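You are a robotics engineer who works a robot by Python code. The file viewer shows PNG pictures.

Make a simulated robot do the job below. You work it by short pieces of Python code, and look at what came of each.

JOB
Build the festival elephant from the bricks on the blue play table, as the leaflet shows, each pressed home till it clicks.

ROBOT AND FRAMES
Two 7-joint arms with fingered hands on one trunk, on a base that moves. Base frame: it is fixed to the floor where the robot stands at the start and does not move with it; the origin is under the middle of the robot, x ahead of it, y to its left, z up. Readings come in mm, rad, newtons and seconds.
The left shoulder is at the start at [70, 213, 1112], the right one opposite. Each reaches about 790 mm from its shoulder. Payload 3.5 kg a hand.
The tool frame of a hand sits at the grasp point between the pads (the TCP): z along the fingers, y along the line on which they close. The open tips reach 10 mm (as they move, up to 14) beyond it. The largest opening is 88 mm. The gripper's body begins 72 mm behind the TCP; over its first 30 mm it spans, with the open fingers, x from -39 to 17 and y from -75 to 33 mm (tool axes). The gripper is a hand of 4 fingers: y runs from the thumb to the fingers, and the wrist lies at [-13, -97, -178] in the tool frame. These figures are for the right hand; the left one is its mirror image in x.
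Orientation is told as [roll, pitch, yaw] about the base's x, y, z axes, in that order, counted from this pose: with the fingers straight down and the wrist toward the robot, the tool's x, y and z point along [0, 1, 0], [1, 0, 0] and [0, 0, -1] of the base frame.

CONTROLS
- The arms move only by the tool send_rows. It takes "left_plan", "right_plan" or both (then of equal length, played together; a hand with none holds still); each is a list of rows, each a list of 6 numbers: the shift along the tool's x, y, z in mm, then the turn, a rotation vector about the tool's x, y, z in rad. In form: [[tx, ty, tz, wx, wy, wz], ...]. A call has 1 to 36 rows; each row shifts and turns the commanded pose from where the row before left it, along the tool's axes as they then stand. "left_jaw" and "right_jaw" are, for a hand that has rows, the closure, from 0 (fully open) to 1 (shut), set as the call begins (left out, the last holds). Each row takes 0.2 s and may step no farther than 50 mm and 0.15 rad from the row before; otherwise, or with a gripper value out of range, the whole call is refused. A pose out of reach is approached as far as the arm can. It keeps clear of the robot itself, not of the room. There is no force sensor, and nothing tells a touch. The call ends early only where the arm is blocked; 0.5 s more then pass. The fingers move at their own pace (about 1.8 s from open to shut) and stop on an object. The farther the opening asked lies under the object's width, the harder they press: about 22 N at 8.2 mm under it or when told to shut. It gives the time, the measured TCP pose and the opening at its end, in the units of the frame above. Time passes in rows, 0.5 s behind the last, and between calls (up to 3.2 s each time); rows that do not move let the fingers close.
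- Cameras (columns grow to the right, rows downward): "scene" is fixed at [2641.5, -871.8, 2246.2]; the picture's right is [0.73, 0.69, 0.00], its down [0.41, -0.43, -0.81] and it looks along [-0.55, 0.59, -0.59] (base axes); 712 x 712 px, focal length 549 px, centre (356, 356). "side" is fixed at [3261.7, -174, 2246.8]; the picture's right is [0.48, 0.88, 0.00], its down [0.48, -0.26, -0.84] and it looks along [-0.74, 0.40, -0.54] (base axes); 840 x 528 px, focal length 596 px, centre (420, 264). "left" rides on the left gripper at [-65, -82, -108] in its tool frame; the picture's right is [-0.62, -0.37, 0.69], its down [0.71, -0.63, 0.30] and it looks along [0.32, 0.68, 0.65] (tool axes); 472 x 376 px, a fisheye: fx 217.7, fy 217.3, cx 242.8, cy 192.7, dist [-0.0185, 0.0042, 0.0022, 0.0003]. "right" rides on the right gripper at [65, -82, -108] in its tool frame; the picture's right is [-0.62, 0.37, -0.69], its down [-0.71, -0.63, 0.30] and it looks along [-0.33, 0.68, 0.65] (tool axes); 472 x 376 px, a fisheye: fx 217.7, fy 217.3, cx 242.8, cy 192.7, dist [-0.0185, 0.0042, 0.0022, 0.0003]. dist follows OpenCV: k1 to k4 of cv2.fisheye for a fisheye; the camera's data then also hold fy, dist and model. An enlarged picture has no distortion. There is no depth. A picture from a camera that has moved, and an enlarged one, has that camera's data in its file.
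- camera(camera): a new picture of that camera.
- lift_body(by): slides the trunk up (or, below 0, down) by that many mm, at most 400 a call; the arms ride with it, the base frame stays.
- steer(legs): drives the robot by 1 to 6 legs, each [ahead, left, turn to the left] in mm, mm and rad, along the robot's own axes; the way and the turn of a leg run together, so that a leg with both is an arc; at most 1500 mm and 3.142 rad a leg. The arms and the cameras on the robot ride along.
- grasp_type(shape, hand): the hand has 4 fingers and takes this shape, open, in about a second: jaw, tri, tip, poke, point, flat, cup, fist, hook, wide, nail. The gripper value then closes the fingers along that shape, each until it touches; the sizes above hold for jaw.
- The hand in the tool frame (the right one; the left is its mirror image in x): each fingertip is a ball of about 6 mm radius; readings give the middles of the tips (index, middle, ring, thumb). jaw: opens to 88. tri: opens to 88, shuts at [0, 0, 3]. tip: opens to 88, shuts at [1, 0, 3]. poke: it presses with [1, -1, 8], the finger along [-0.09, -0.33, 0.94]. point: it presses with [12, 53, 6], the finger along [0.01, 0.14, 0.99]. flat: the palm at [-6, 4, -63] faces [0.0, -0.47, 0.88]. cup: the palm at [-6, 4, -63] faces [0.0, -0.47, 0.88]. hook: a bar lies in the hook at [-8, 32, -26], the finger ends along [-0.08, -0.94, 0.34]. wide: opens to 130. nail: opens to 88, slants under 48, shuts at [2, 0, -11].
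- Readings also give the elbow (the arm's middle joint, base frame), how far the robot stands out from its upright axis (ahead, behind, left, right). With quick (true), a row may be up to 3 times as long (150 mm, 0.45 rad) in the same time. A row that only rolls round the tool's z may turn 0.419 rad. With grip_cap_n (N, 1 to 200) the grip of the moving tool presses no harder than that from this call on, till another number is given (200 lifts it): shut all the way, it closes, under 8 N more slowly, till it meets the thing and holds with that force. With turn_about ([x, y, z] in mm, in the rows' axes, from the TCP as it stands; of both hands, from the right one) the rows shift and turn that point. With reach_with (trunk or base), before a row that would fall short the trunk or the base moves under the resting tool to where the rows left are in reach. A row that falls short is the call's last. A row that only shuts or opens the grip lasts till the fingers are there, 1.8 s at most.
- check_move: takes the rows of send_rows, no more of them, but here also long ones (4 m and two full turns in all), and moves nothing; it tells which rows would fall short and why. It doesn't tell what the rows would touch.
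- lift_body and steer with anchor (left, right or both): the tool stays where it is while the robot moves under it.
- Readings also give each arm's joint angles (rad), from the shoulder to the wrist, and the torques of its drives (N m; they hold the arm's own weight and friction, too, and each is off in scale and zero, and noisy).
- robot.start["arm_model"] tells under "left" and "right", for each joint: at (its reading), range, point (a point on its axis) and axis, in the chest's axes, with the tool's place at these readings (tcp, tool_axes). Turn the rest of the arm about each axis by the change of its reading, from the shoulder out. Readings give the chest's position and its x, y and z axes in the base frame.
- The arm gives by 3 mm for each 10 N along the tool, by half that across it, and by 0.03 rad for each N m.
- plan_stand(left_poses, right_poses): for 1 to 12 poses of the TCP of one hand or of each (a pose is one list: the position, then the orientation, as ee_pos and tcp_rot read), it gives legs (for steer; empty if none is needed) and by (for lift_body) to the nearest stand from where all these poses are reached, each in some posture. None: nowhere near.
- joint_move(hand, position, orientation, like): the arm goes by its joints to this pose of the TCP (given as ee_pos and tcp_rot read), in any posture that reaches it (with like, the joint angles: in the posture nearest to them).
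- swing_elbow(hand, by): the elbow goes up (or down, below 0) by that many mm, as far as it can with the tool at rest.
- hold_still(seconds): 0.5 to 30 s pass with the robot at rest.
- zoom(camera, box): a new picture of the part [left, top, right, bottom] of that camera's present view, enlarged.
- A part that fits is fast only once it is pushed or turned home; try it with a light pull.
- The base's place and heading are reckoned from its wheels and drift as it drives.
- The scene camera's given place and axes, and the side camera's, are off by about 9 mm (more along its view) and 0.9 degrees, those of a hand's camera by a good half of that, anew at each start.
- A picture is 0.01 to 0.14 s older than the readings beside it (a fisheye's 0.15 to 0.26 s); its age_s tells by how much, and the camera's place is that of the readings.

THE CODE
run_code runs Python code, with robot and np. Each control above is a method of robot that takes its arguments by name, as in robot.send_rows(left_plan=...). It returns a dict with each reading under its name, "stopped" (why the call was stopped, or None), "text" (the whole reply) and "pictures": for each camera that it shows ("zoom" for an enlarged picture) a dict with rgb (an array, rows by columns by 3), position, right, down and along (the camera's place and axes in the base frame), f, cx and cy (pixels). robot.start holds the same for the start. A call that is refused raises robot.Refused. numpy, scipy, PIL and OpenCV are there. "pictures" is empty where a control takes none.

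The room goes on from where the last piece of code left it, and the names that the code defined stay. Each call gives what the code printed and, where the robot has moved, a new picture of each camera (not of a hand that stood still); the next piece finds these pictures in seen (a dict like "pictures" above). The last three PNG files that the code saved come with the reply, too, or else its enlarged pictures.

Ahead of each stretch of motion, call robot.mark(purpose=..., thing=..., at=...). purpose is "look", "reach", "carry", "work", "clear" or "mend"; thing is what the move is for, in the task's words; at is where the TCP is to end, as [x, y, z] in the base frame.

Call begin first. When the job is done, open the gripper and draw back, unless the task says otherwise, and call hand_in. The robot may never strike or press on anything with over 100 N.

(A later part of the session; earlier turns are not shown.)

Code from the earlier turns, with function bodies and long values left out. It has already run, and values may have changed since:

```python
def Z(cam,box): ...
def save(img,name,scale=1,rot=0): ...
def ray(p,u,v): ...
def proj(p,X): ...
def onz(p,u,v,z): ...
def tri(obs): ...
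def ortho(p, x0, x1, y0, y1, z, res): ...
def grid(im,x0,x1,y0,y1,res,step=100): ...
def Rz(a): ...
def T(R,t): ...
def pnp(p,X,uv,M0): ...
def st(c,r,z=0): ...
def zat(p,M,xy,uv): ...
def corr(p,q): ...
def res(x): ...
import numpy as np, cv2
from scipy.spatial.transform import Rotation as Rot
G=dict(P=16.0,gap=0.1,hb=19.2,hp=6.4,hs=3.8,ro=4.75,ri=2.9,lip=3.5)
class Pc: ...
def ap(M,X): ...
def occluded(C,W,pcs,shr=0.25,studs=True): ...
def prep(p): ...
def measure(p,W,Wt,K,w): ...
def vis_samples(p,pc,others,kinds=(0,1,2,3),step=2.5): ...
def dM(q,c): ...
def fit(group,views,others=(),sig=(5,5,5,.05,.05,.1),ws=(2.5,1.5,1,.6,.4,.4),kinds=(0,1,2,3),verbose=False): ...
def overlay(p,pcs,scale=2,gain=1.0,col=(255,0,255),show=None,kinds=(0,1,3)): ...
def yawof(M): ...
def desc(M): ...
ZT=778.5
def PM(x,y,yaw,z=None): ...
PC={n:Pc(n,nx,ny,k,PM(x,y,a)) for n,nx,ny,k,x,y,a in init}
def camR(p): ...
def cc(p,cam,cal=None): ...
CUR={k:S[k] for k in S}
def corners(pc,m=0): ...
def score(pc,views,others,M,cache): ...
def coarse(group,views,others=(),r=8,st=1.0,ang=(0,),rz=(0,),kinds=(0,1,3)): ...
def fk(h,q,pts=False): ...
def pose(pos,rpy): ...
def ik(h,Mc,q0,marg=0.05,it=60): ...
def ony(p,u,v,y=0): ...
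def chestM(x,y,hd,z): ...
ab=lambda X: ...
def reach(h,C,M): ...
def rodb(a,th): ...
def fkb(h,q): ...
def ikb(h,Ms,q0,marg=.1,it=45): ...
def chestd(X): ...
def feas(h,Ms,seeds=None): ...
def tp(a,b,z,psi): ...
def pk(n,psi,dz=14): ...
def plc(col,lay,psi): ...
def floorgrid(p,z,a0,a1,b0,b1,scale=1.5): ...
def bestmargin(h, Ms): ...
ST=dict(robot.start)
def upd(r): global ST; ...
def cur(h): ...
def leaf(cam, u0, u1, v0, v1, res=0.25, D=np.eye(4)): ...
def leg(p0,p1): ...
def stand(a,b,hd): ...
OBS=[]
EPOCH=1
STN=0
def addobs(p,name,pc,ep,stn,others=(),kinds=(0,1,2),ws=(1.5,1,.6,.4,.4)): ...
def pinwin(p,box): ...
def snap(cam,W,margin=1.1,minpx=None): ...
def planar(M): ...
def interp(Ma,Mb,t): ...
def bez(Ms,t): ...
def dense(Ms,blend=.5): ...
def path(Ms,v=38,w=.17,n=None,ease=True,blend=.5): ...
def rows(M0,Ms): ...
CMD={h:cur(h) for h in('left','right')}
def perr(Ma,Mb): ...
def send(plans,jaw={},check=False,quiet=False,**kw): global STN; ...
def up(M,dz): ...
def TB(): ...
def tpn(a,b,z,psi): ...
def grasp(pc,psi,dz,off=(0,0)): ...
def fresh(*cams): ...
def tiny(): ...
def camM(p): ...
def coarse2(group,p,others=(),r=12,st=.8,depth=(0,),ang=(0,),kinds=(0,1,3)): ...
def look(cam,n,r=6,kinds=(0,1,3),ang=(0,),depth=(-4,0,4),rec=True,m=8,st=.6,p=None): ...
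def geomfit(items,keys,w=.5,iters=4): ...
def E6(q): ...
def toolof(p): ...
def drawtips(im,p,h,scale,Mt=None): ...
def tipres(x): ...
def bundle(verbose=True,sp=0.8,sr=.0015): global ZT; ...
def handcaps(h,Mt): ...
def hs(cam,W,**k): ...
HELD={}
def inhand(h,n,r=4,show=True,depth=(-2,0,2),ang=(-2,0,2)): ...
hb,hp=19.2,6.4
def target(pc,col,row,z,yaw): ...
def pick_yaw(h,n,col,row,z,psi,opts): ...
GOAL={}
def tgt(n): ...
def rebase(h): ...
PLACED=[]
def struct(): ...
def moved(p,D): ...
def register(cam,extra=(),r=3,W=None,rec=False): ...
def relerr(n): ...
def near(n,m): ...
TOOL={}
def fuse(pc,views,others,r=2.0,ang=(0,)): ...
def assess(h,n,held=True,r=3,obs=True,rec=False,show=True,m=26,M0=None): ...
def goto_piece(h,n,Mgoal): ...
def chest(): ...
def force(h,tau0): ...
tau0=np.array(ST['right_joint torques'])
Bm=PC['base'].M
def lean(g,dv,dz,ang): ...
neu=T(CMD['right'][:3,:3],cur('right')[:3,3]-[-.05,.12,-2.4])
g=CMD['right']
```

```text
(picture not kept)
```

```python
TBM=TB().copy()
def TB(): return TBM
def setbase(M):
    PC['base'].M=M
    for n in PLACED: PC[n].M=tgt(n)
def track(cam='left',r=4):
    fresh(cam); D,p=register(cam,r=r); M=planar(np.linalg.inv(D)@PC['base'].M); M[2,3]=ZT; setbase(M); return p
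def jawfor(w): return float(np.clip(1-w/88,0,1))
def xyz(M): return [round(float(x),1) for x in M[:3,3]]
def release(h,n,w,down=0):
    robot.mark(purpose='clear',thing=NAME[n],at=xyz(CMD[h]))
    send({h:[up(CMD[h],-down)]*(3 if down else 1)},jaw={h:jawfor(w)},quiet=True)
    if n not in PLACED: PLACED.append(n)
    PC[n].M=tgt(n); HELD.pop((h,n),None)
NAME={'C24':'dark grey 2x4 brick','D24':'dark grey 2x4 brick','A24':'dark grey 2x4 brick','B24':'dark grey 2x4 brick','d23':'dark grey 2x3 brick','a22':'dark grey 2x2 brick','b22':'dark grey 2x2 brick',
'F26':'dark grey 2x6 brick','R26':'dark grey 2x6 brick','L26':'dark grey 2x6 brick','s22':'dark grey 2x2 slope','s24':'dark grey 2x4 slope','white':'white 2x6 brick','blue':'blue 2x2 brick','orange':'orange 2x2 brick','red22':'red 2x2 brick','red24':'red 2x4 brick','redpl':'red 2x2 plate','y24':'yellow 2x4 plate','y44':'yellow 4x4 plate'}
def run(h,pl,jaw=None,**kw):
    t=send({h:pl},check=True)
    if 'every row is in reach' not in t: print(t); raise RuntimeError('reach')
    return send({h:pl},jaw={} if jaw is None else {h:jaw},**kw)
def reach_to(h,n,psi,w,lift=60,hover=40,dz=17,off=(0,3),via=None):
    g=grasp(PC[n],psi,dz,off); hv=up(g,hover); c=CMD[h]
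    top=max(c[2,3]+lift,hv[2,3]+25)
    pts=[c,up(c,top-c[2,3])]+(via or [])+[up(hv,top-hv[2,3]-10),hv]
    robot.mark(purpose='reach',thing=NAME[n],at=xyz(g)); run(h,path(pts),jaw=jawfor(w))
def sight(h,n,psi,dz=17,off=(0,3),r=5,rec=True,show=False):
    fresh(h); pc=PC[n]; p=hs(h,corners(pc,8)); oth=[o for o in PC.values() if o is not pc]
    coarse2(pc,p,oth,r=r,st=.5,depth=(-3,0,3),ang=(-2,0,2))
    t,f=addobs(p,n,pc,EPOCH,(h,STN+10),oth,kinds=(0,1,3),ws=(1.5,1,.7,.5,.4,.4))
    if not rec or f['inl']<.8: OBS.pop()
    print('seen',n,desc(t.M),'inl',round(f['inl'],2),'n',f['n'])
    if show or f['inl']<.75: save(overlay(p,[t],1.3,1.7),'s.png')
    assert f['inl']>.62
    pc.M=planar(t.M); Mt=toolof(p); g=grasp(pc,psi,dz,off)
    # level the goal in the commanded frame by the mean of both readings
    gc=CMD[h]@np.linalg.inv(T(interp(Mt,cur(h),.5)[:3,:3],Mt[:3,3]))@g
    return gc
def grab(h,n,gc,cap=None):
    c=CMD[h]; mid=up(gc,(c[2,3]-gc[2,3])*.55)
    run(h,path([c,mid,gc],v=18),quiet=True)
    send({h:[gc]},jaw={h:1.0},**({} if cap is None else dict(grip_cap_n=cap))); fresh(h); HELD.pop((h,n),None)
    return inhand(h,n)
release('right','C24',52,down=2.5)
rebase_note=perr(cur('right'),CMD['right'])
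reach_to('right','d23',33,70)
track('left'); gc=sight('right','d23',33,show=True); print(perr(gc,CMD['right']))
```

```text
right 11 rows; err [-0.83 -1.4  -2.15 -0.24 -0.24  0.12] w 69.8 q [ 1.7   1.01  0.57  1.85  0.12  0.52 -1.1 ] chest z 1250.9
 reg left [ 0.35 -0.36  0.01 -0.07  0.03  0.2 ] inl 0.99 n 1002 sd [0.19 0.16 0.15]
seen d23 [ 862.26  -96.15  778.88    0.45   -0.14 -134.85] inl 0.93 n 176
[  2.43  -0.29 -39.47   0.26   0.18  -0.33]
at 27 s; pictures: scene, right, side, s.png
```

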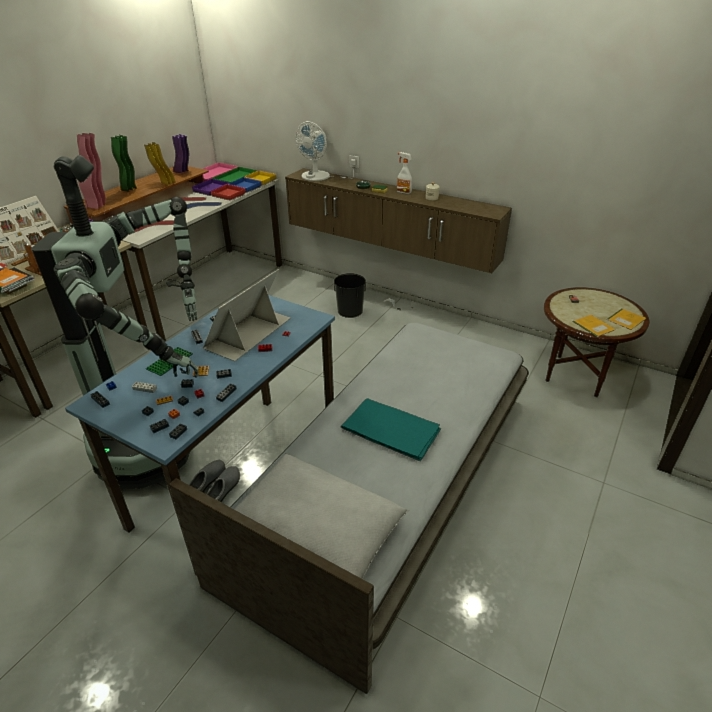

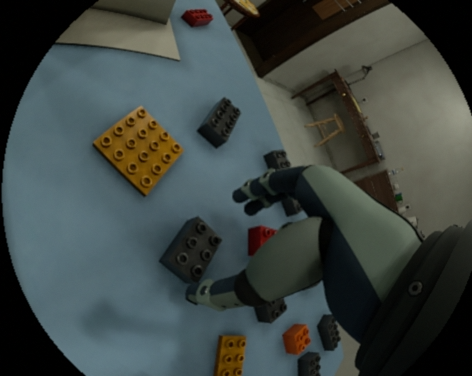

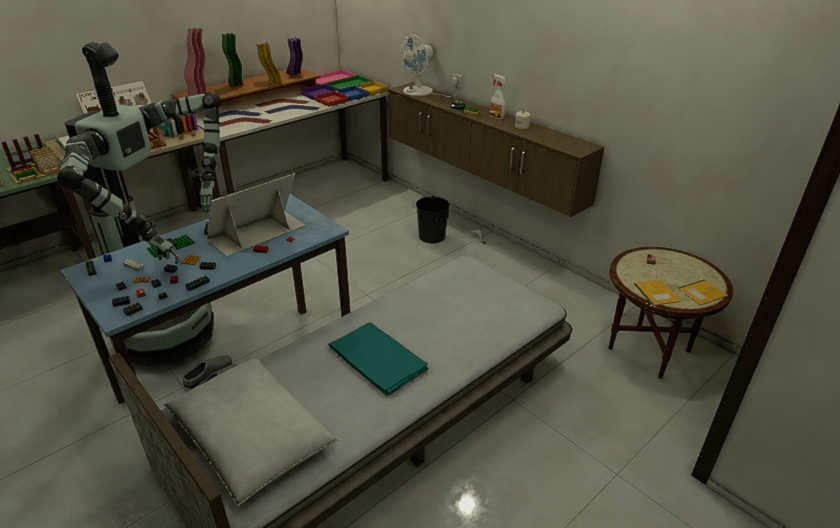

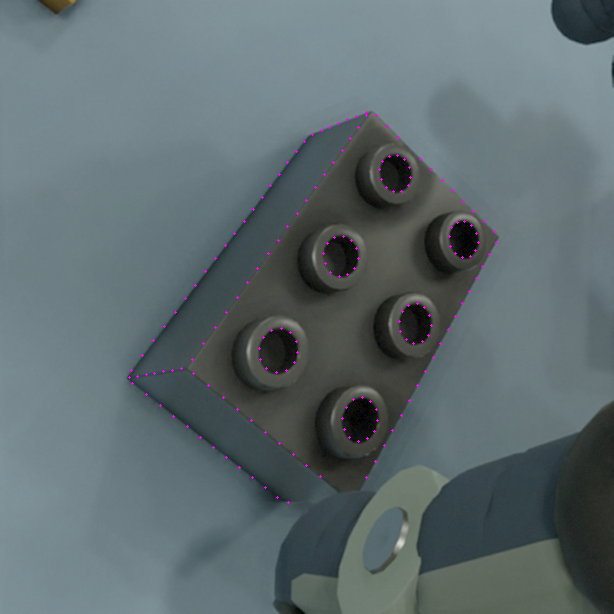

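```python
def soft_rebase(h,g=.5):
    m=interp(cur(h),toolof(cc(CUR[h],h)),.5); old=CMD[h]; CMD[h]=interp(old,m,g); return CMD[h]@np.linalg.inv(old)
def carry(h,n,goal,psi,opts,lift=60,hover=11,side=(0,0),via=None,top=None):
    GOAL[n]=(*goal,pick_yaw(h,n,*goal,psi,opts)); fresh(h); soft_rebase(h,.7)
    Tg=tgt(n); Tg=T(Tg[:3,:3],Tg[:3,3]+PC['base'].M[:3,:2]@np.array(side,float))
    hov=up(Tg,hover)@np.linalg.inv(HELD[h,n]); c=CMD[h]; top=top or max(c[2,3]+lift,hov[2,3]+45)
    robot.mark(purpose='carry',thing=NAME[n],at=xyz(up(hov,-hover)))
    run(h,path([c,up(c,top-c[2,3])]+(via or [])+[up(hov,top-hov[2,3]),hov]))
FREE={}
def seat(h,n,z1=5.8,z2=1.5,side=(0,0)):
    """from the hover: line up, then down till the studs enter"""
    FREE[h]=(np.array(ST[h+'_joint torques']),cur(h)[:3,3]-CMD[h][:3,3],CMD[h]@np.linalg.inv(TOOL[h]))
    g=goto_piece(h,n,up(tgt(n),z1)); pl=path([CMD[h],g],v=5,w=.03,ease=False)+[up(g,-.7),up(g,-(z1-z2)*.55),up(g,z2-z1)]
    send({h:pl},quiet=True)
def press(h,n,d,dv=(0,0),rot=(0,0)):
    g=CMD[h]; B=PC['base'].M[:3,:3]; k=int(np.ceil(d/3.5))
    robot.mark(purpose='work',thing='press the '+NAME[n]+' home',at=xyz(tgt(n)@np.linalg.inv(HELD.get((h,n),np.eye(4)))))
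    send({h:[dM(np.r_[B@[dv[0],dv[1],-d],B@np.radians([rot[0],rot[1],0])]*(i+1)/k,g[:3,3])@g for i in range(k)]},quiet=True)
    print('pressed: give',cur(h)[:3,3]-CMD[h][:3,3]-FREE[h][1],'F',force(h,FREE[h][0]))
def ishome(n): e=relerr(n); a=max(PC[n].half); return abs(e[2])<.55 and np.abs(e[:2]).max()<.9 and np.radians(np.abs(e[3:5]).max())*a<.7
def pull(h,n,dz=3.0):
    g=CMD[h]; neu=FREE[h][2]@TOOL[h]; neu=T(g[:3,:3],np.r_[g[:2,3],neu[2,3]])
    robot.mark(purpose='work',thing='try the '+NAME[n]+' with a light pull',at=xyz(up(neu,dz)))
    send({h:path([g,up(neu,dz)],v=6,ease=False)},quiet=True)
p=grab('right','d23',gc)
carry('right','d23',(10,2.5,hp),90,(0,180))
v=assess('right','d23',rec=True)
```

```text
right 1 rows; err [-1.75  1.09  0.02 -0.02 -0.26 -0.07] w 42.7 q [ 1.57  0.94  0.57  1.74  0.    0.5  -1.1 ] chest z 1247.1
in hand d23 [ -1.28   1.4  -18.17   0.53   0.03  90.14] inl 0.78 n 145 sd [0.16 0.05 0.19 0.24 0.22 0.16]
right 11 rows; err [ 0.15 -0.88 -0.13 -0.21  0.06 -0.02] w 37.7 q [ 1.65  1.09  0.38  2.14 -0.12  0.2  -2.08] chest z 1248.1
 reg right [-2.32  1.01 -0.62  0.18 -0.08 -0.06] inl 0.93 n 355 sd [0.07 0.15 0.16]
 reg left [-0.44 -0.39  0.19 -0.05 -0.   -0.01] inl 0.99 n 924 sd [0.19 0.16 0.15]
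    right [ 0.08  0.51 12.38 -0.24  0.46  0.54] inl 0.84 n 117
    left [ 1.01  0.28 13.1  -0.55 -0.07  0.24] inl 0.94 n 77
 ==> d23 [ 0.72  0.04 13.12 -0.47  0.03  0.32] sd [0.13 0.17 0.2  0.31 0.29 0.21]
 slip in hand [ 1.11 -1.15  1.03 -0.27 -0.11  0.07] w 37.7
at 33 s; pictures: scene, right, side, a.png
```

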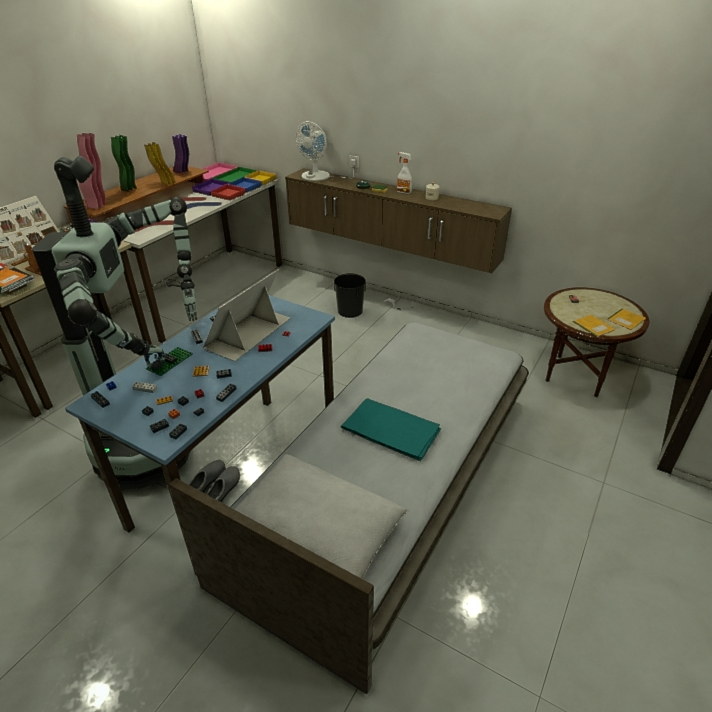

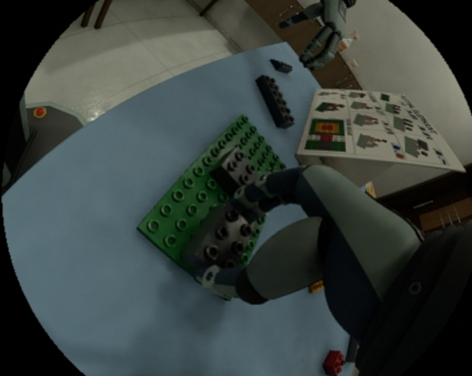

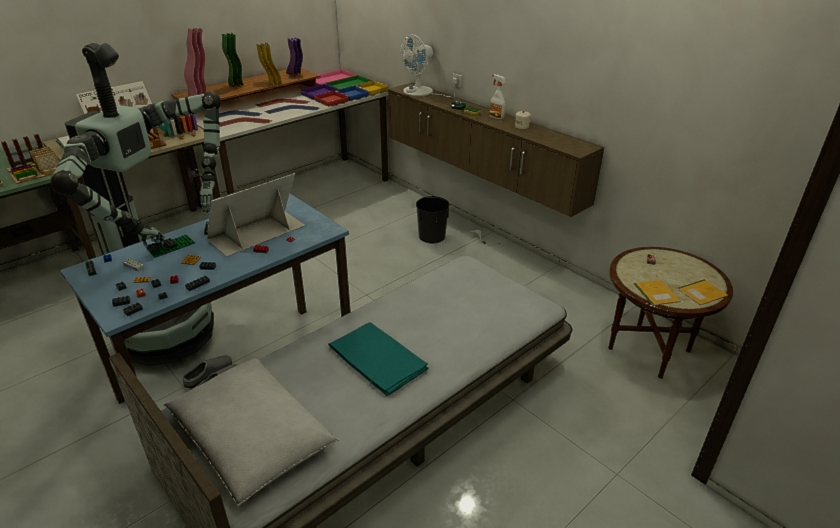

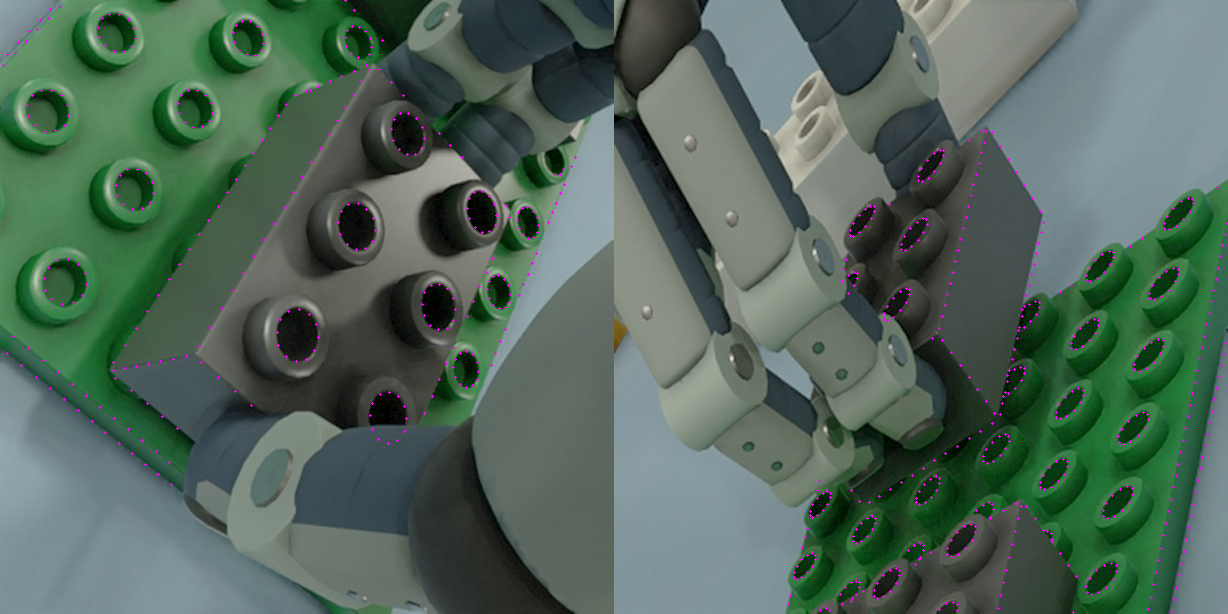

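```python
G['gap']=.32
def finish(h,n,d,extra=4,obs=True):
    v=assess(h,n,show=False,obs=obs); e=relerr(n)
    if not(e[2]<3.9 and np.abs(e[:2]).max()<.9): print('NOT SEATED'); save(np.hstack([overlay(x,struct()+[PC[n]],1.3,1.7) for x in v]),'a.png'); return False
    press(h,n,d); v=assess(h,n,show=False,obs=obs)
    if not ishome(n): print('NOT HOME'); save(np.hstack([overlay(x,struct()+[PC[n]],1.3,1.7) for x in v]),'a.png'); return False
    pull(h,n); v=assess(h,n,obs=obs); print('HOME' if ishome(n) else 'CAME LOOSE'); return ishome(n)
def tiny(): pass
seat('right','d23'); ok=finish('right','d23',14)
```

```text
reg right [-2.73  0.39 -1.01  0.05 -0.02 -0.08] inl 0.94 n 358 sd [0.08 0.14 0.15]
 reg left [-1.25 -0.15  1.15  0.   -0.06 -0.  ] inl 0.98 n 871 sd [0.2  0.17 0.16]
    right [-0.18  0.2   3.35  0.22  0.06  0.32] inl 0.88 n 118
    left [-0.    0.    3.47 -0.01 -0.34  0.05] inl 0.91 n 85
 ==> d23 [ 0.    0.08  3.47  0.08 -0.21  0.16] sd [0.13 0.17 0.2  0.3  0.31 0.21]
 slip in hand [ 0.05  0.2   0.18  0.21 -0.09 -0.05] w 37.7
pressed: give [-1.72  2.28  9.21] F [ -0.99   1.52 -20.28]
 reg right [-1.64  0.5  -0.79  0.19 -0.04 -0.08] inl 0.89 n 364 sd [0.08 0.16 0.15]
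 reg left [-0.48 -0.65 -0.08 -0.06  0.04 -0.05] inl 0.99 n 855 sd [0.19 0.16 0.15]
    right [-0.34  0.24 -0.23  0.25  0.43  0.27] inl 0.90 n 116
    left [-0.01  0.   -0.1  -0.03 -0.08 -0.04] inl 0.93 n 85
 ==> d23 [-0.1   0.07 -0.05  0.09  0.1   0.08] sd [0.13 0.17 0.2  0.28 0.29 0.21]
 slip in hand [-0.47  2.18  2.79  0.15 -0.15 -0.1 ] w 38.4
 reg right [-2.06  0.31  1.53  0.02 -0.02 -0.25] inl 0.93 n 341 sd [0.08 0.16 0.16]
 reg left [-1.26 -0.07  1.08 -0.02  0.04 -0.11] inl 0.99 n 857 sd [0.19 0.17 0.15]
    right [-0.19  0.16 -0.1   0.25  0.31  0.21] inl 0.88 n 119
    left [-0.01  0.04 -0.02  0.05 -0.05  0.  ] inl 0.94 n 89
 ==> d23 [-0.05  0.07 -0.01  0.15  0.09  0.08] sd [0.13 0.17 0.2  0.28 0.29 0.21]
 slip in hand [-0.04 -0.43 -1.72 -0.35  0.16 -0.13] w 37.6
HOME
at 36 s; pictures: scene, right, side, a.png
```

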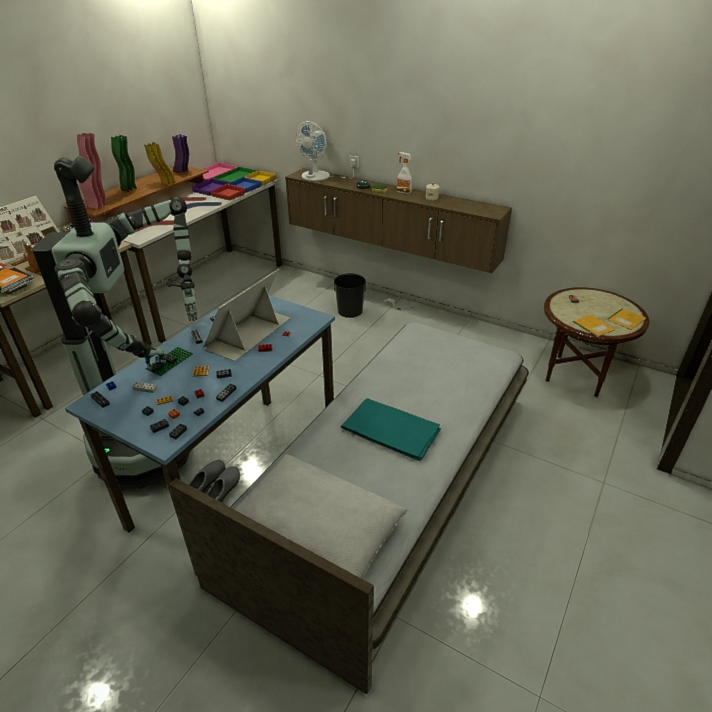

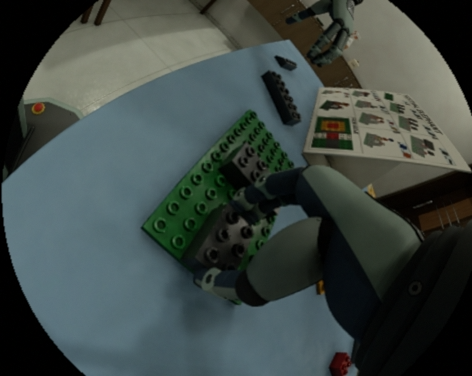

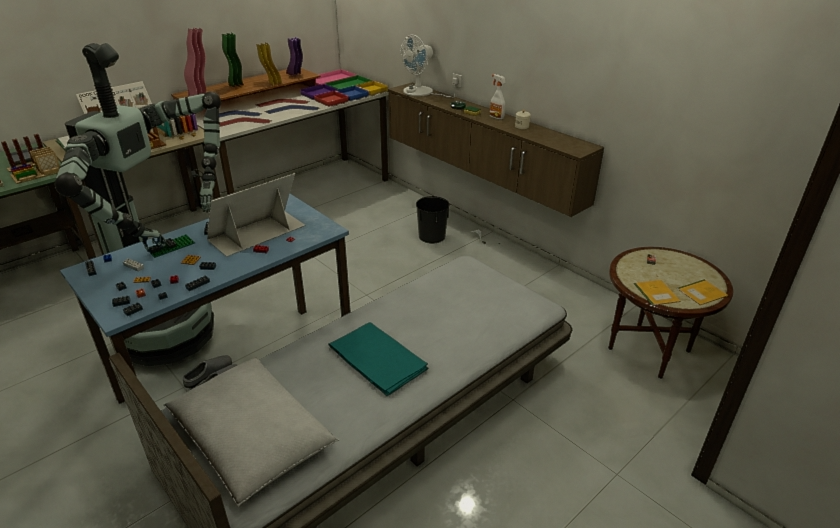

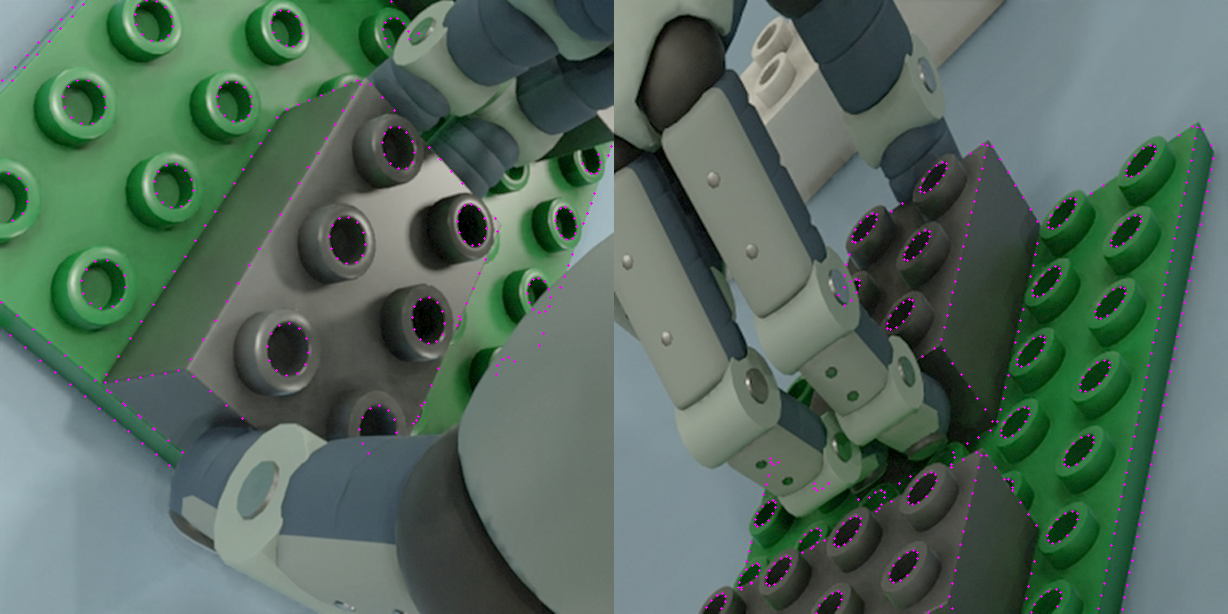

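```python
release('right','d23',60,down=1.5)
reach_to('right','D24',45,84,off=(0,1.5))
track('left'); gc=sight('right','D24',45,off=(0,1.5)); print(perr(gc,CMD['right']))
p=grab('right','D24',gc)
carry('right','D24',(1.5,2.5,hp),0,(90,-90))
v=assess('right','D24',rec=True)
```

```text
right 11 rows; err [ 1.65 -1.67 -0.35 -0.1   0.06  0.23] w 79.9 q [ 1.56  0.59  0.74  1.25  0.2   0.1  -1.03] chest z 1250.1
 reg left [-1.33 -1.81  0.9  -0.01  0.07 -0.09] inl 0.99 n 1031 sd [0.18 0.16 0.14]
seen D24 [ 921.77   47.52  780.09    0.27    0.03 -123.4 ] inl 0.85 n 210
[ -0.18  -2.04 -40.1    0.12  -0.13  -0.46]
right 1 rows; err [ 0.53 -1.23 -1.25 -0.26  0.22  0.06] w 60.4 q [ 1.45  0.53  0.73  1.13  0.13  0.09 -1.03] chest z 1250.1
in hand D24 [  0.76   2.13 -17.27   0.61   0.34  90.46] inl 0.93 n 180 sd [0.14 0.05 0.18 0.21 0.18 0.13]
right 11 rows; err [-1.42  1.46 -3.4  -0.13 -0.38  0.03] w 57.9 q [ 1.48 -0.14  0.73  1.88  1.42  0.67  1.2 ] chest z 1252.4
 reg right [-0.82  0.12 -1.56 -0.03 -0.05  0.24] inl 0.93 n 231 sd [0.14 0.1  0.3 ]
 reg left [-0.15  1.51 -0.03  0.04 -0.02 -0.05] inl 0.94 n 605 sd [0.25 0.24 0.2 ]
    right [-1.74  0.62  9.3   0.38 -0.84  0.08] inl 0.91 n 148
    left [-1.69  0.92 10.05  0.35 -0.94  0.  ] inl 0.96 n 140
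 ==> D24 [-2.41 -0.14 10.51  0.22 -0.84 -0.04] sd [0.35 0.21 0.4  0.27 0.25 0.19]
 slip in hand [ 0.71 -0.47  1.    0.21  0.78 -0.18] w 57.9
at 46 s; pictures: scene, right, side, a.png
```

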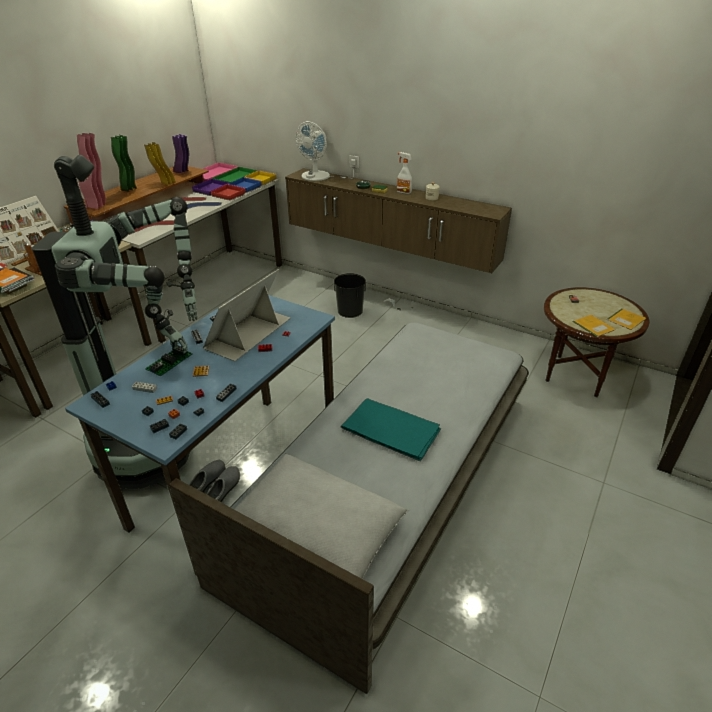

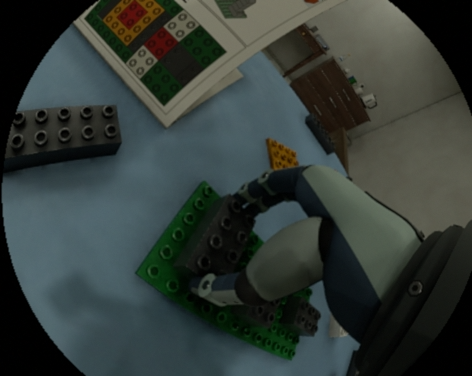

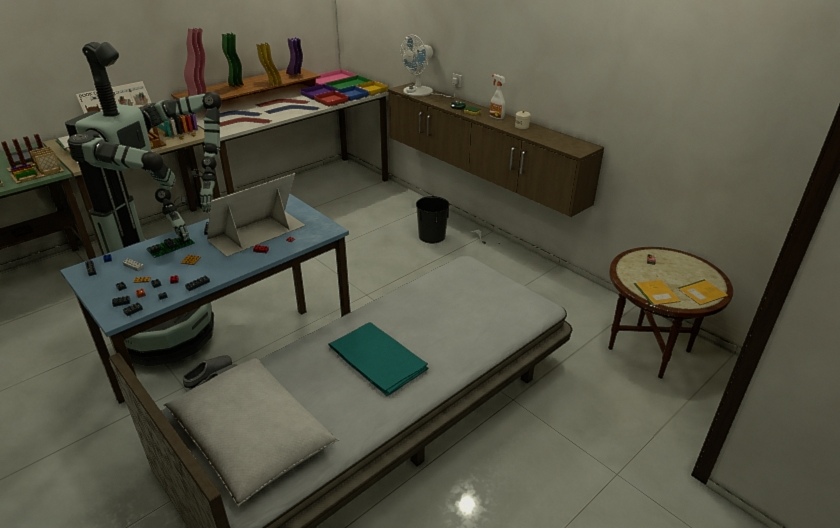

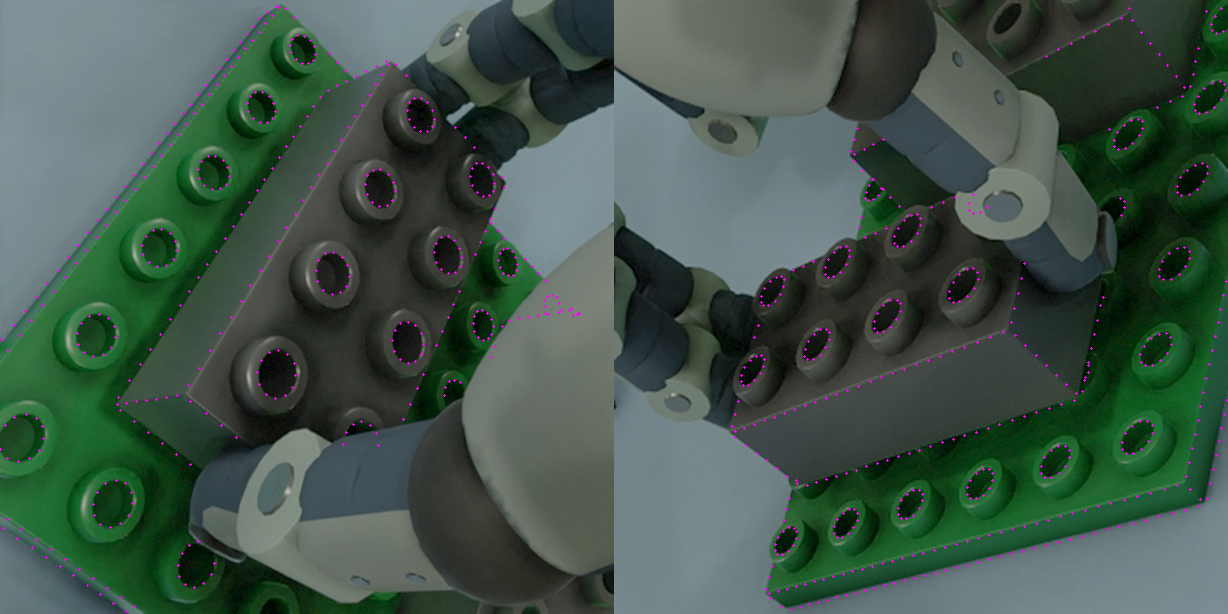

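```python
def fuse(pc,views,others,r=2.0,ang=(0,)):
    M_=pc.M.copy(); c=ap(M_,[0,0,pc.h]); Am=np.diag(1/np.array([5,5,5,.1,.1,.1])**2); bm=np.zeros(6); txt=[]
    for p in views:
        pc.M=M_.copy()
        try:
            if r: coarse2(pc,p,others,r=r,st=.3,ang=ang)
            f=fit(pc,[p],others,sig=(2,2,2,.04,.04,.04),ws=(1.,.7,.5,.35,.3,.3),kinds=(0,1))
        except Exception as e: f=None
        if f is None or f['n']<20 or f['inl']<.62: txt.append('(%s unused)'%p['cam']); continue
        D=pc.M@np.linalg.inv(M_); q=np.r_[ap(D,c)-c,Rot.from_matrix(D[:3,:3]).as_rotvec()]
        d=c-p['position']; Sg=np.linalg.inv(f['A'])*(1. if f['inl']>.8 else 5); Sg[:3,:3]+=np.outer(d,d)*.0025**2+np.eye(3)*(.1+.0005*np.linalg.norm(d))**2; Sg[3:,3:]+=np.eye(3)*.003**2
        Wm=np.linalg.inv(Sg); Am+=Wm; bm+=Wm@q
        txt.append(f"{p['cam']} {relerr(pc.name) if pc.name in GOAL else desc(pc.M)} {f['inl']:.2f}/{f['n']}")
    q=np.linalg.solve(Am,bm); pc.M=dM(q,c)@M_
    print('   ',' | '.join(txt))
    return np.sqrt(np.diag(np.linalg.inv(Am)))
v=assess('right','D24',show=False)
seat('right','D24'); ok=finish('right','D24',17)
```

```text
reg right [-0.82  0.12 -1.56 -0.03 -0.04  0.24] inl 0.93 n 229 sd [0.14 0.1  0.3 ]
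 reg left [-0.13  1.49 -0.04  0.04 -0.02 -0.06] inl 0.94 n 608 sd [0.24 0.24 0.2 ]
    right [-1.74  0.6   9.29  0.37 -0.86  0.08] 0.90/148 | left [-1.7   0.9  10.06  0.35 -0.93  0.  ] 0.96/139
 ==> D24 [-1.94  0.42  9.85  0.27 -0.87 -0.01] sd [0.32 0.22 0.34 0.23 0.22 0.17]
 slip in hand [-0.47 -0.56 -0.65 -0.03  0.03  0.03] w 57.9
 reg right [-0.54  0.9  -0.91 -0.02 -0.02  0.19] inl 0.91 n 209 sd [0.17 0.11 0.4 ]
 reg left [-1.02 -0.41  0.43 -0.04 -0.   -0.02] inl 0.94 n 610 sd [0.23 0.23 0.19]
    right [ 0.1  -0.05  3.51 -0.19  0.09 -0.02] 0.92/144 | left [ 0.17 -0.05  3.46 -0.18 -0.15 -0.1 ] 0.95/139
 ==> D24 [ 0.18 -0.01  3.45 -0.17 -0.06 -0.05] sd [0.32 0.21 0.34 0.24 0.22 0.17]
 slip in hand [-0.11  0.03 -0.07 -0.15 -0.06 -0.06] w 57.6
pressed: give [ 1.82 -1.28 12.98] F [  2.41   3.46 -31.88]
 reg right [-0.32 -0.11 -0.96 -0.11 -0.15  0.13] inl 0.9 n 194 sd [0.2  0.12 0.56]
 reg left [-0.35 -0.54  0.56  0.    0.01  0.1 ] inl 0.96 n 583 sd [0.25 0.24 0.2 ]
    right [ 0.12  0.01 -0.05 -0.07  0.    0.01] 0.91/149 | left [ 0.17 -0.06 -0.04 -0.11 -0.12 -0.1 ] 0.94/140
 ==> D24 [ 0.16 -0.   -0.05 -0.09 -0.06 -0.03] sd [0.32 0.21 0.34 0.24 0.22 0.18]
 slip in hand [-0.35  1.54  3.15  0.36  0.11 -0.08] w 55.9
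 reg right [-0.86  1.46  0.32  0.28  0.36  0.31] inl 0.88 n 186 sd [0.17 0.12 0.54]
 reg left [-1.37 -0.01  1.06  0.01  0.47  0.08] inl 0.94 n 600 sd [0.24 0.23 0.19]
    right [ 0.   -0.11  0.16 -0.24  0.15 -0.04] 0.90/146 | left [-0.07 -0.22  0.12 -0.1  -0.01 -0.05] 0.98/138
 ==> D24 [ 0.09 -0.02  0.03 -0.12  0.05 -0.02] sd [0.32 0.22 0.34 0.24 0.22 0.17]
 slip in hand [ 0.19 -0.37 -1.86 -0.08 -0.53  0.24] w 56.5
HOME
at 49 s; pictures: scene, right, side, a.png
```

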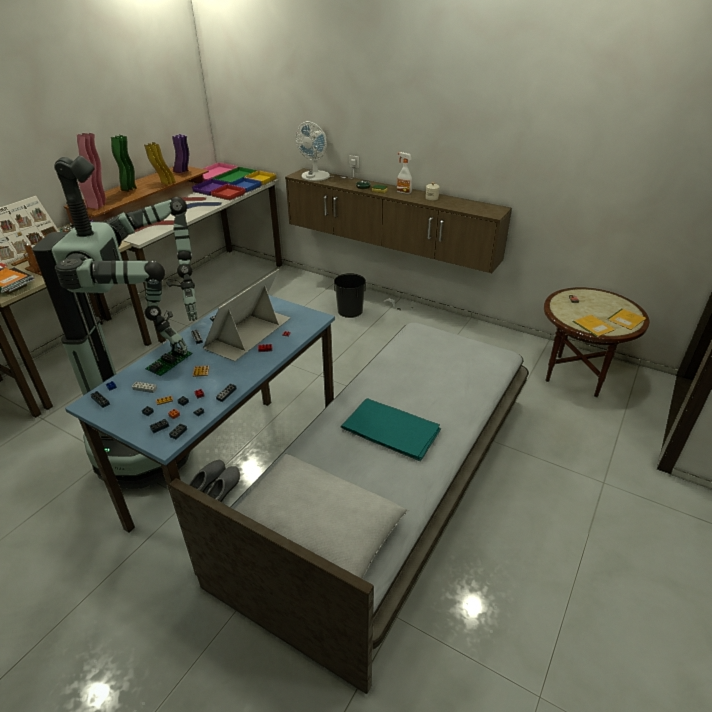

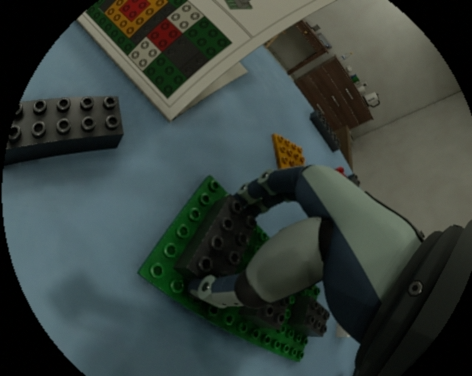

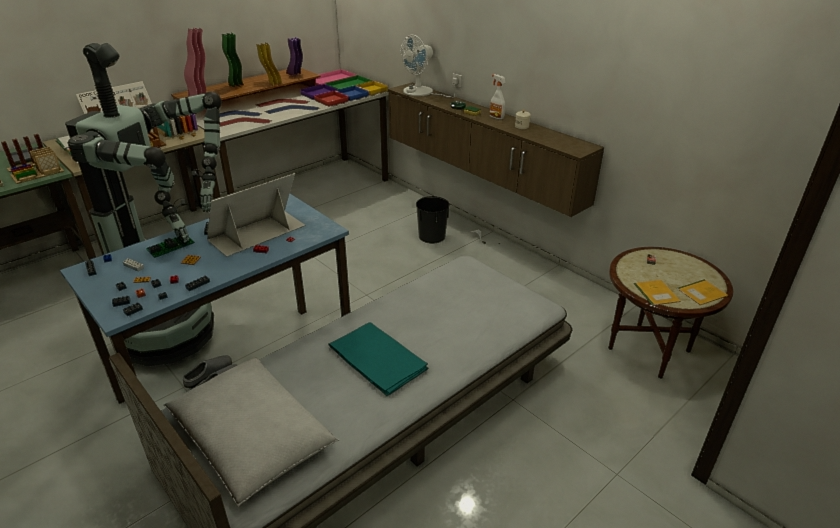

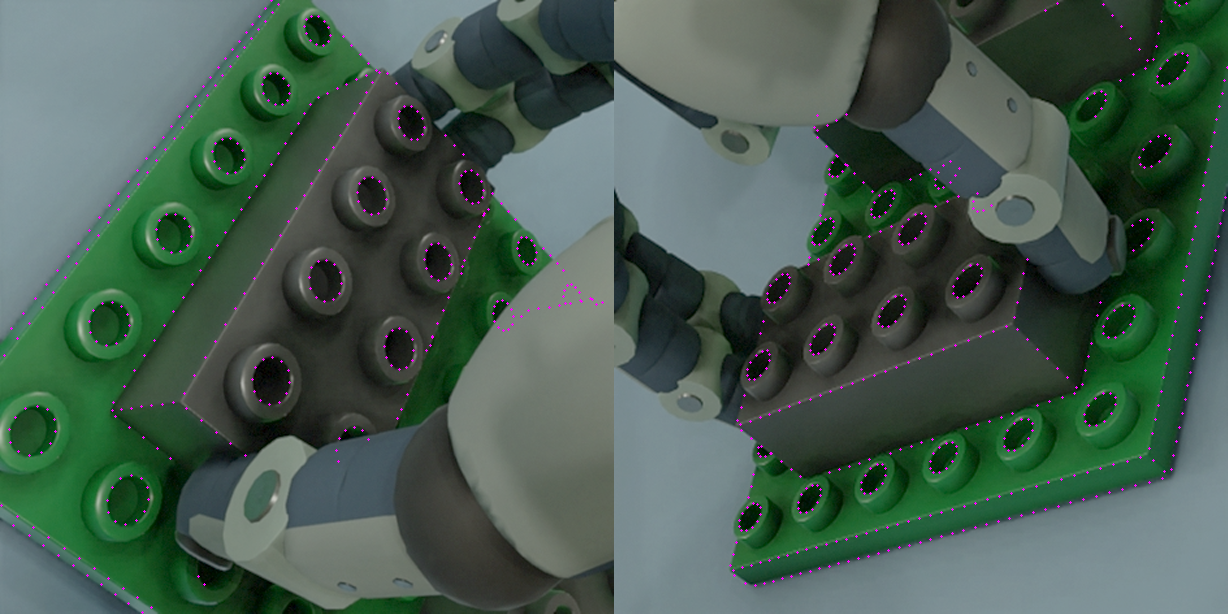

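```python
import io,contextlib
def quiet(fn,*a,keep=('==>','pressed','HOME','NOT','LOOSE','STOPPED','seen','in hand','rows','unused','reach'),**k):
    buf=io.StringIO()
    try:
        with contextlib.redirect_stdout(buf): return fn(*a,**k)
    except Exception:
        keep=('',); raise
    finally:
        for l in buf.getvalue().splitlines():
            if any(x in l for x in keep): print(l.split(' sd ')[0])
def fetch(h,n,psi,w,off=(0,3),dz=17,lift=60,via=None,obs='left'):
    reach_to(h,n,psi,w,off=off,dz=dz,lift=lift,via=via)
    if obs: track(obs)
    gc=sight(h,n,psi,off=off,dz=dz); assert np.abs(perr(gc,CMD[h])[:2]).max()<9
    grab(h,n,gc)
def place(h,n,goal,psi,opts,d,**k):
    carry(h,n,goal,psi,opts,**k); assess(h,n,rec=True); e=relerr(n)
    assert np.abs(e[:2]).max()<5 and 6<e[2]<16 and np.abs(e[3:]).max()<5
    seat(h,n); return finish(h,n,d)
release('right','D24',78,down=1.5)
quiet(fetch,'right','B24',-21,54,lift=50)
ok=quiet(place,'right','B24',(5.5,2.5,hp+hb),90,(90,-90),17)
```

```text
right 16 rows; err [-2.42 -1.26  1.77 -0.02 -0.52  0.09] w 55.2 q [ 1.89  0.79 -0.18  1.48  0.09  0.34  0.06] chest z 1250.1
seen B24 [1007.27 -313.21  781.49    0.35   -0.07  -98.83] inl 0.99 n 192
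right 1 rows; err [-1.14 -0.15 -1.3   0.02 -0.19 -0.05] w 26.7 q [ 1.69  0.78 -0.08  1.34  0.07  0.33  0.11] chest z 1250.1
in hand B24 [  -2.01    2.04  -15.65    0.58   -0.68 -179.29] inl 0.94 n 146
right 17 rows; err [ 0.65 -0.17  0.1  -0.23 -0.2  -0.34] w 21.5 q [ 1.79  0.31 -0.04  2.13 -0.65  0.41 -1.59] chest z 1249.0
 ==> B24 [-1.94 -1.18 12.18 -1.17 -1.26 -1.46]
 slip in hand [ 0.81 -0.94  0.44  1.03 -1.07 -1.24] w 21.5
 ==> B24 [ 0.68  0.78  4.21 -0.03  0.03  0.41]
 slip in hand [ 0.02  0.03  0.08 -0.06 -0.    0.01] w 20.9
NOT SEATED
at 64 s; pictures: scene, right, side, a.png
```

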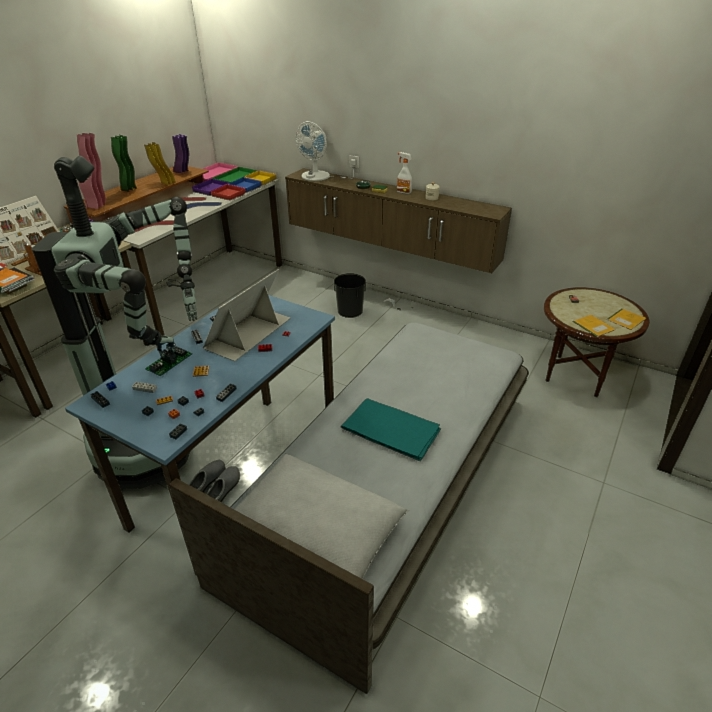

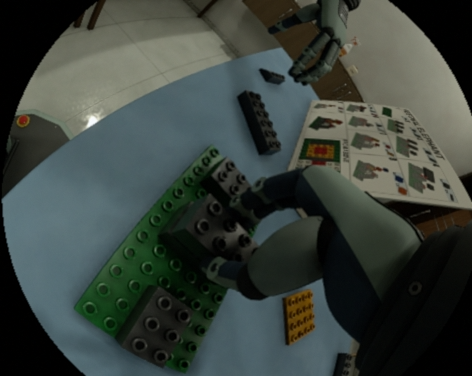

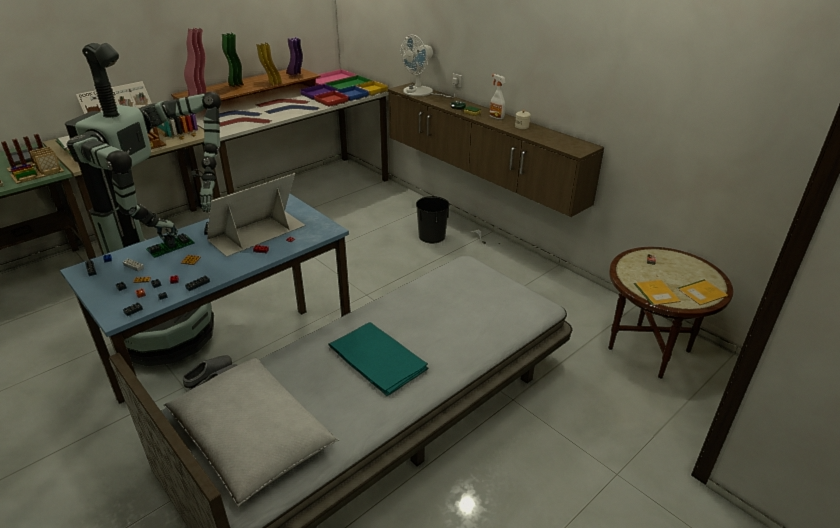

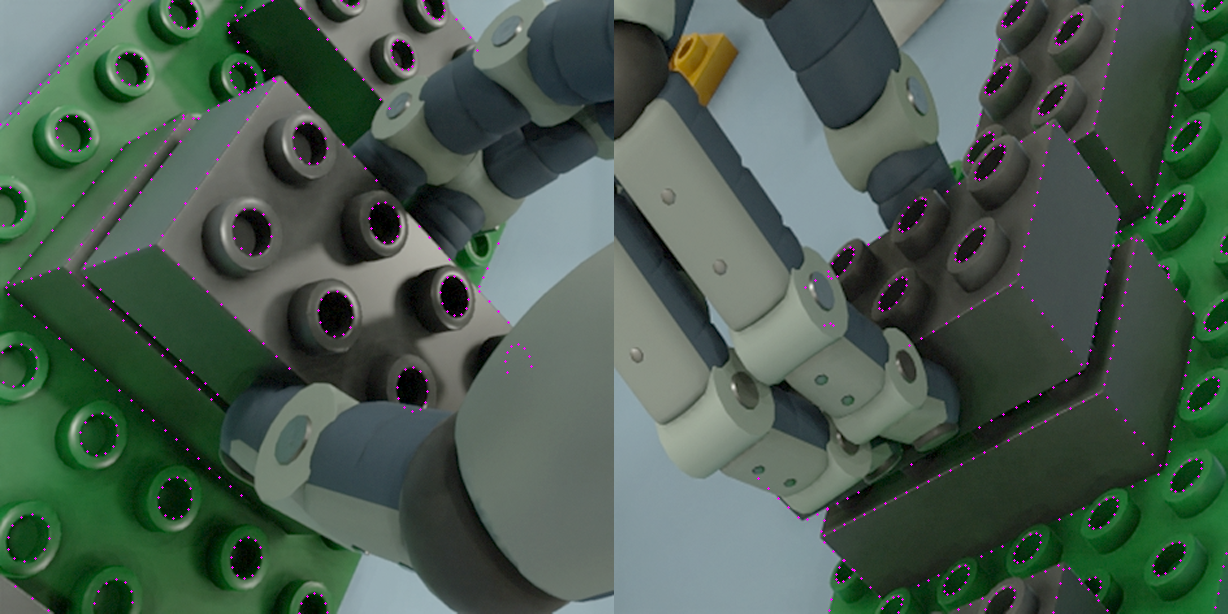

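```python
def nudge(h,n,dz=-1.2):
    e=relerr(n); g=goto_piece(h,n,up(tgt(n),e[2])); send({h:[g,up(g,dz)]},quiet=True)
def finish(h,n,d,obs=True,tries=2):
    for i in range(tries+1):
        v=assess(h,n,show=False,obs=obs); e=relerr(n)
        if e[2]<3.9 and np.abs(e[:2]).max()<.75: break
        if i==tries or e[2]>6.5 or np.abs(e[:2]).max()>3: print('NOT SEATED'); save(np.hstack([overlay(x,struct()+[PC[n]],1.3,1.7) for x in v]),'a.png'); return False
        nudge(h,n)
    press(h,n,d); v=assess(h,n,show=False,obs=obs)
    if not ishome(n): print('NOT HOME'); save(np.hstack([overlay(x,struct()+[PC[n]],1.3,1.7) for x in v]),'a.png'); return False
    pull(h,n); v=assess(h,n,obs=obs); print('HOME' if ishome(n) else 'CAME LOOSE'); return ishome(n)
ok=quiet(finish,'right','B24',17)
```

```text
==> B24 [ 0.68  0.78  4.19 -0.04  0.06  0.42]
 slip in hand [-0.   -0.01 -0.01 -0.02 -0.01  0.01] w 20.9
 ==> B24 [-0.11 -0.05  3.31  0.15  0.02  0.07]
 slip in hand [-0.14  0.36  0.39  0.19  0.25  0.26] w 21.4
pressed: give [-1.01  3.02  7.58] F [ -0.66   2.05 -21.56]
 ==> B24 [-0.12 -0.03 -0.   -0.    0.11  0.07]
 slip in hand [-0.97  1.75  6.44  0.19 -0.17  0.08] w 23.3
 ==> B24 [-0.16 -0.    0.06 -0.19 -0.15  0.06]
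 slip in hand [ 0.1  -0.74  1.13  0.56 -1.07  0.05] w 22.6
HOME
at 67 s; pictures: scene, right, side, a.png
```

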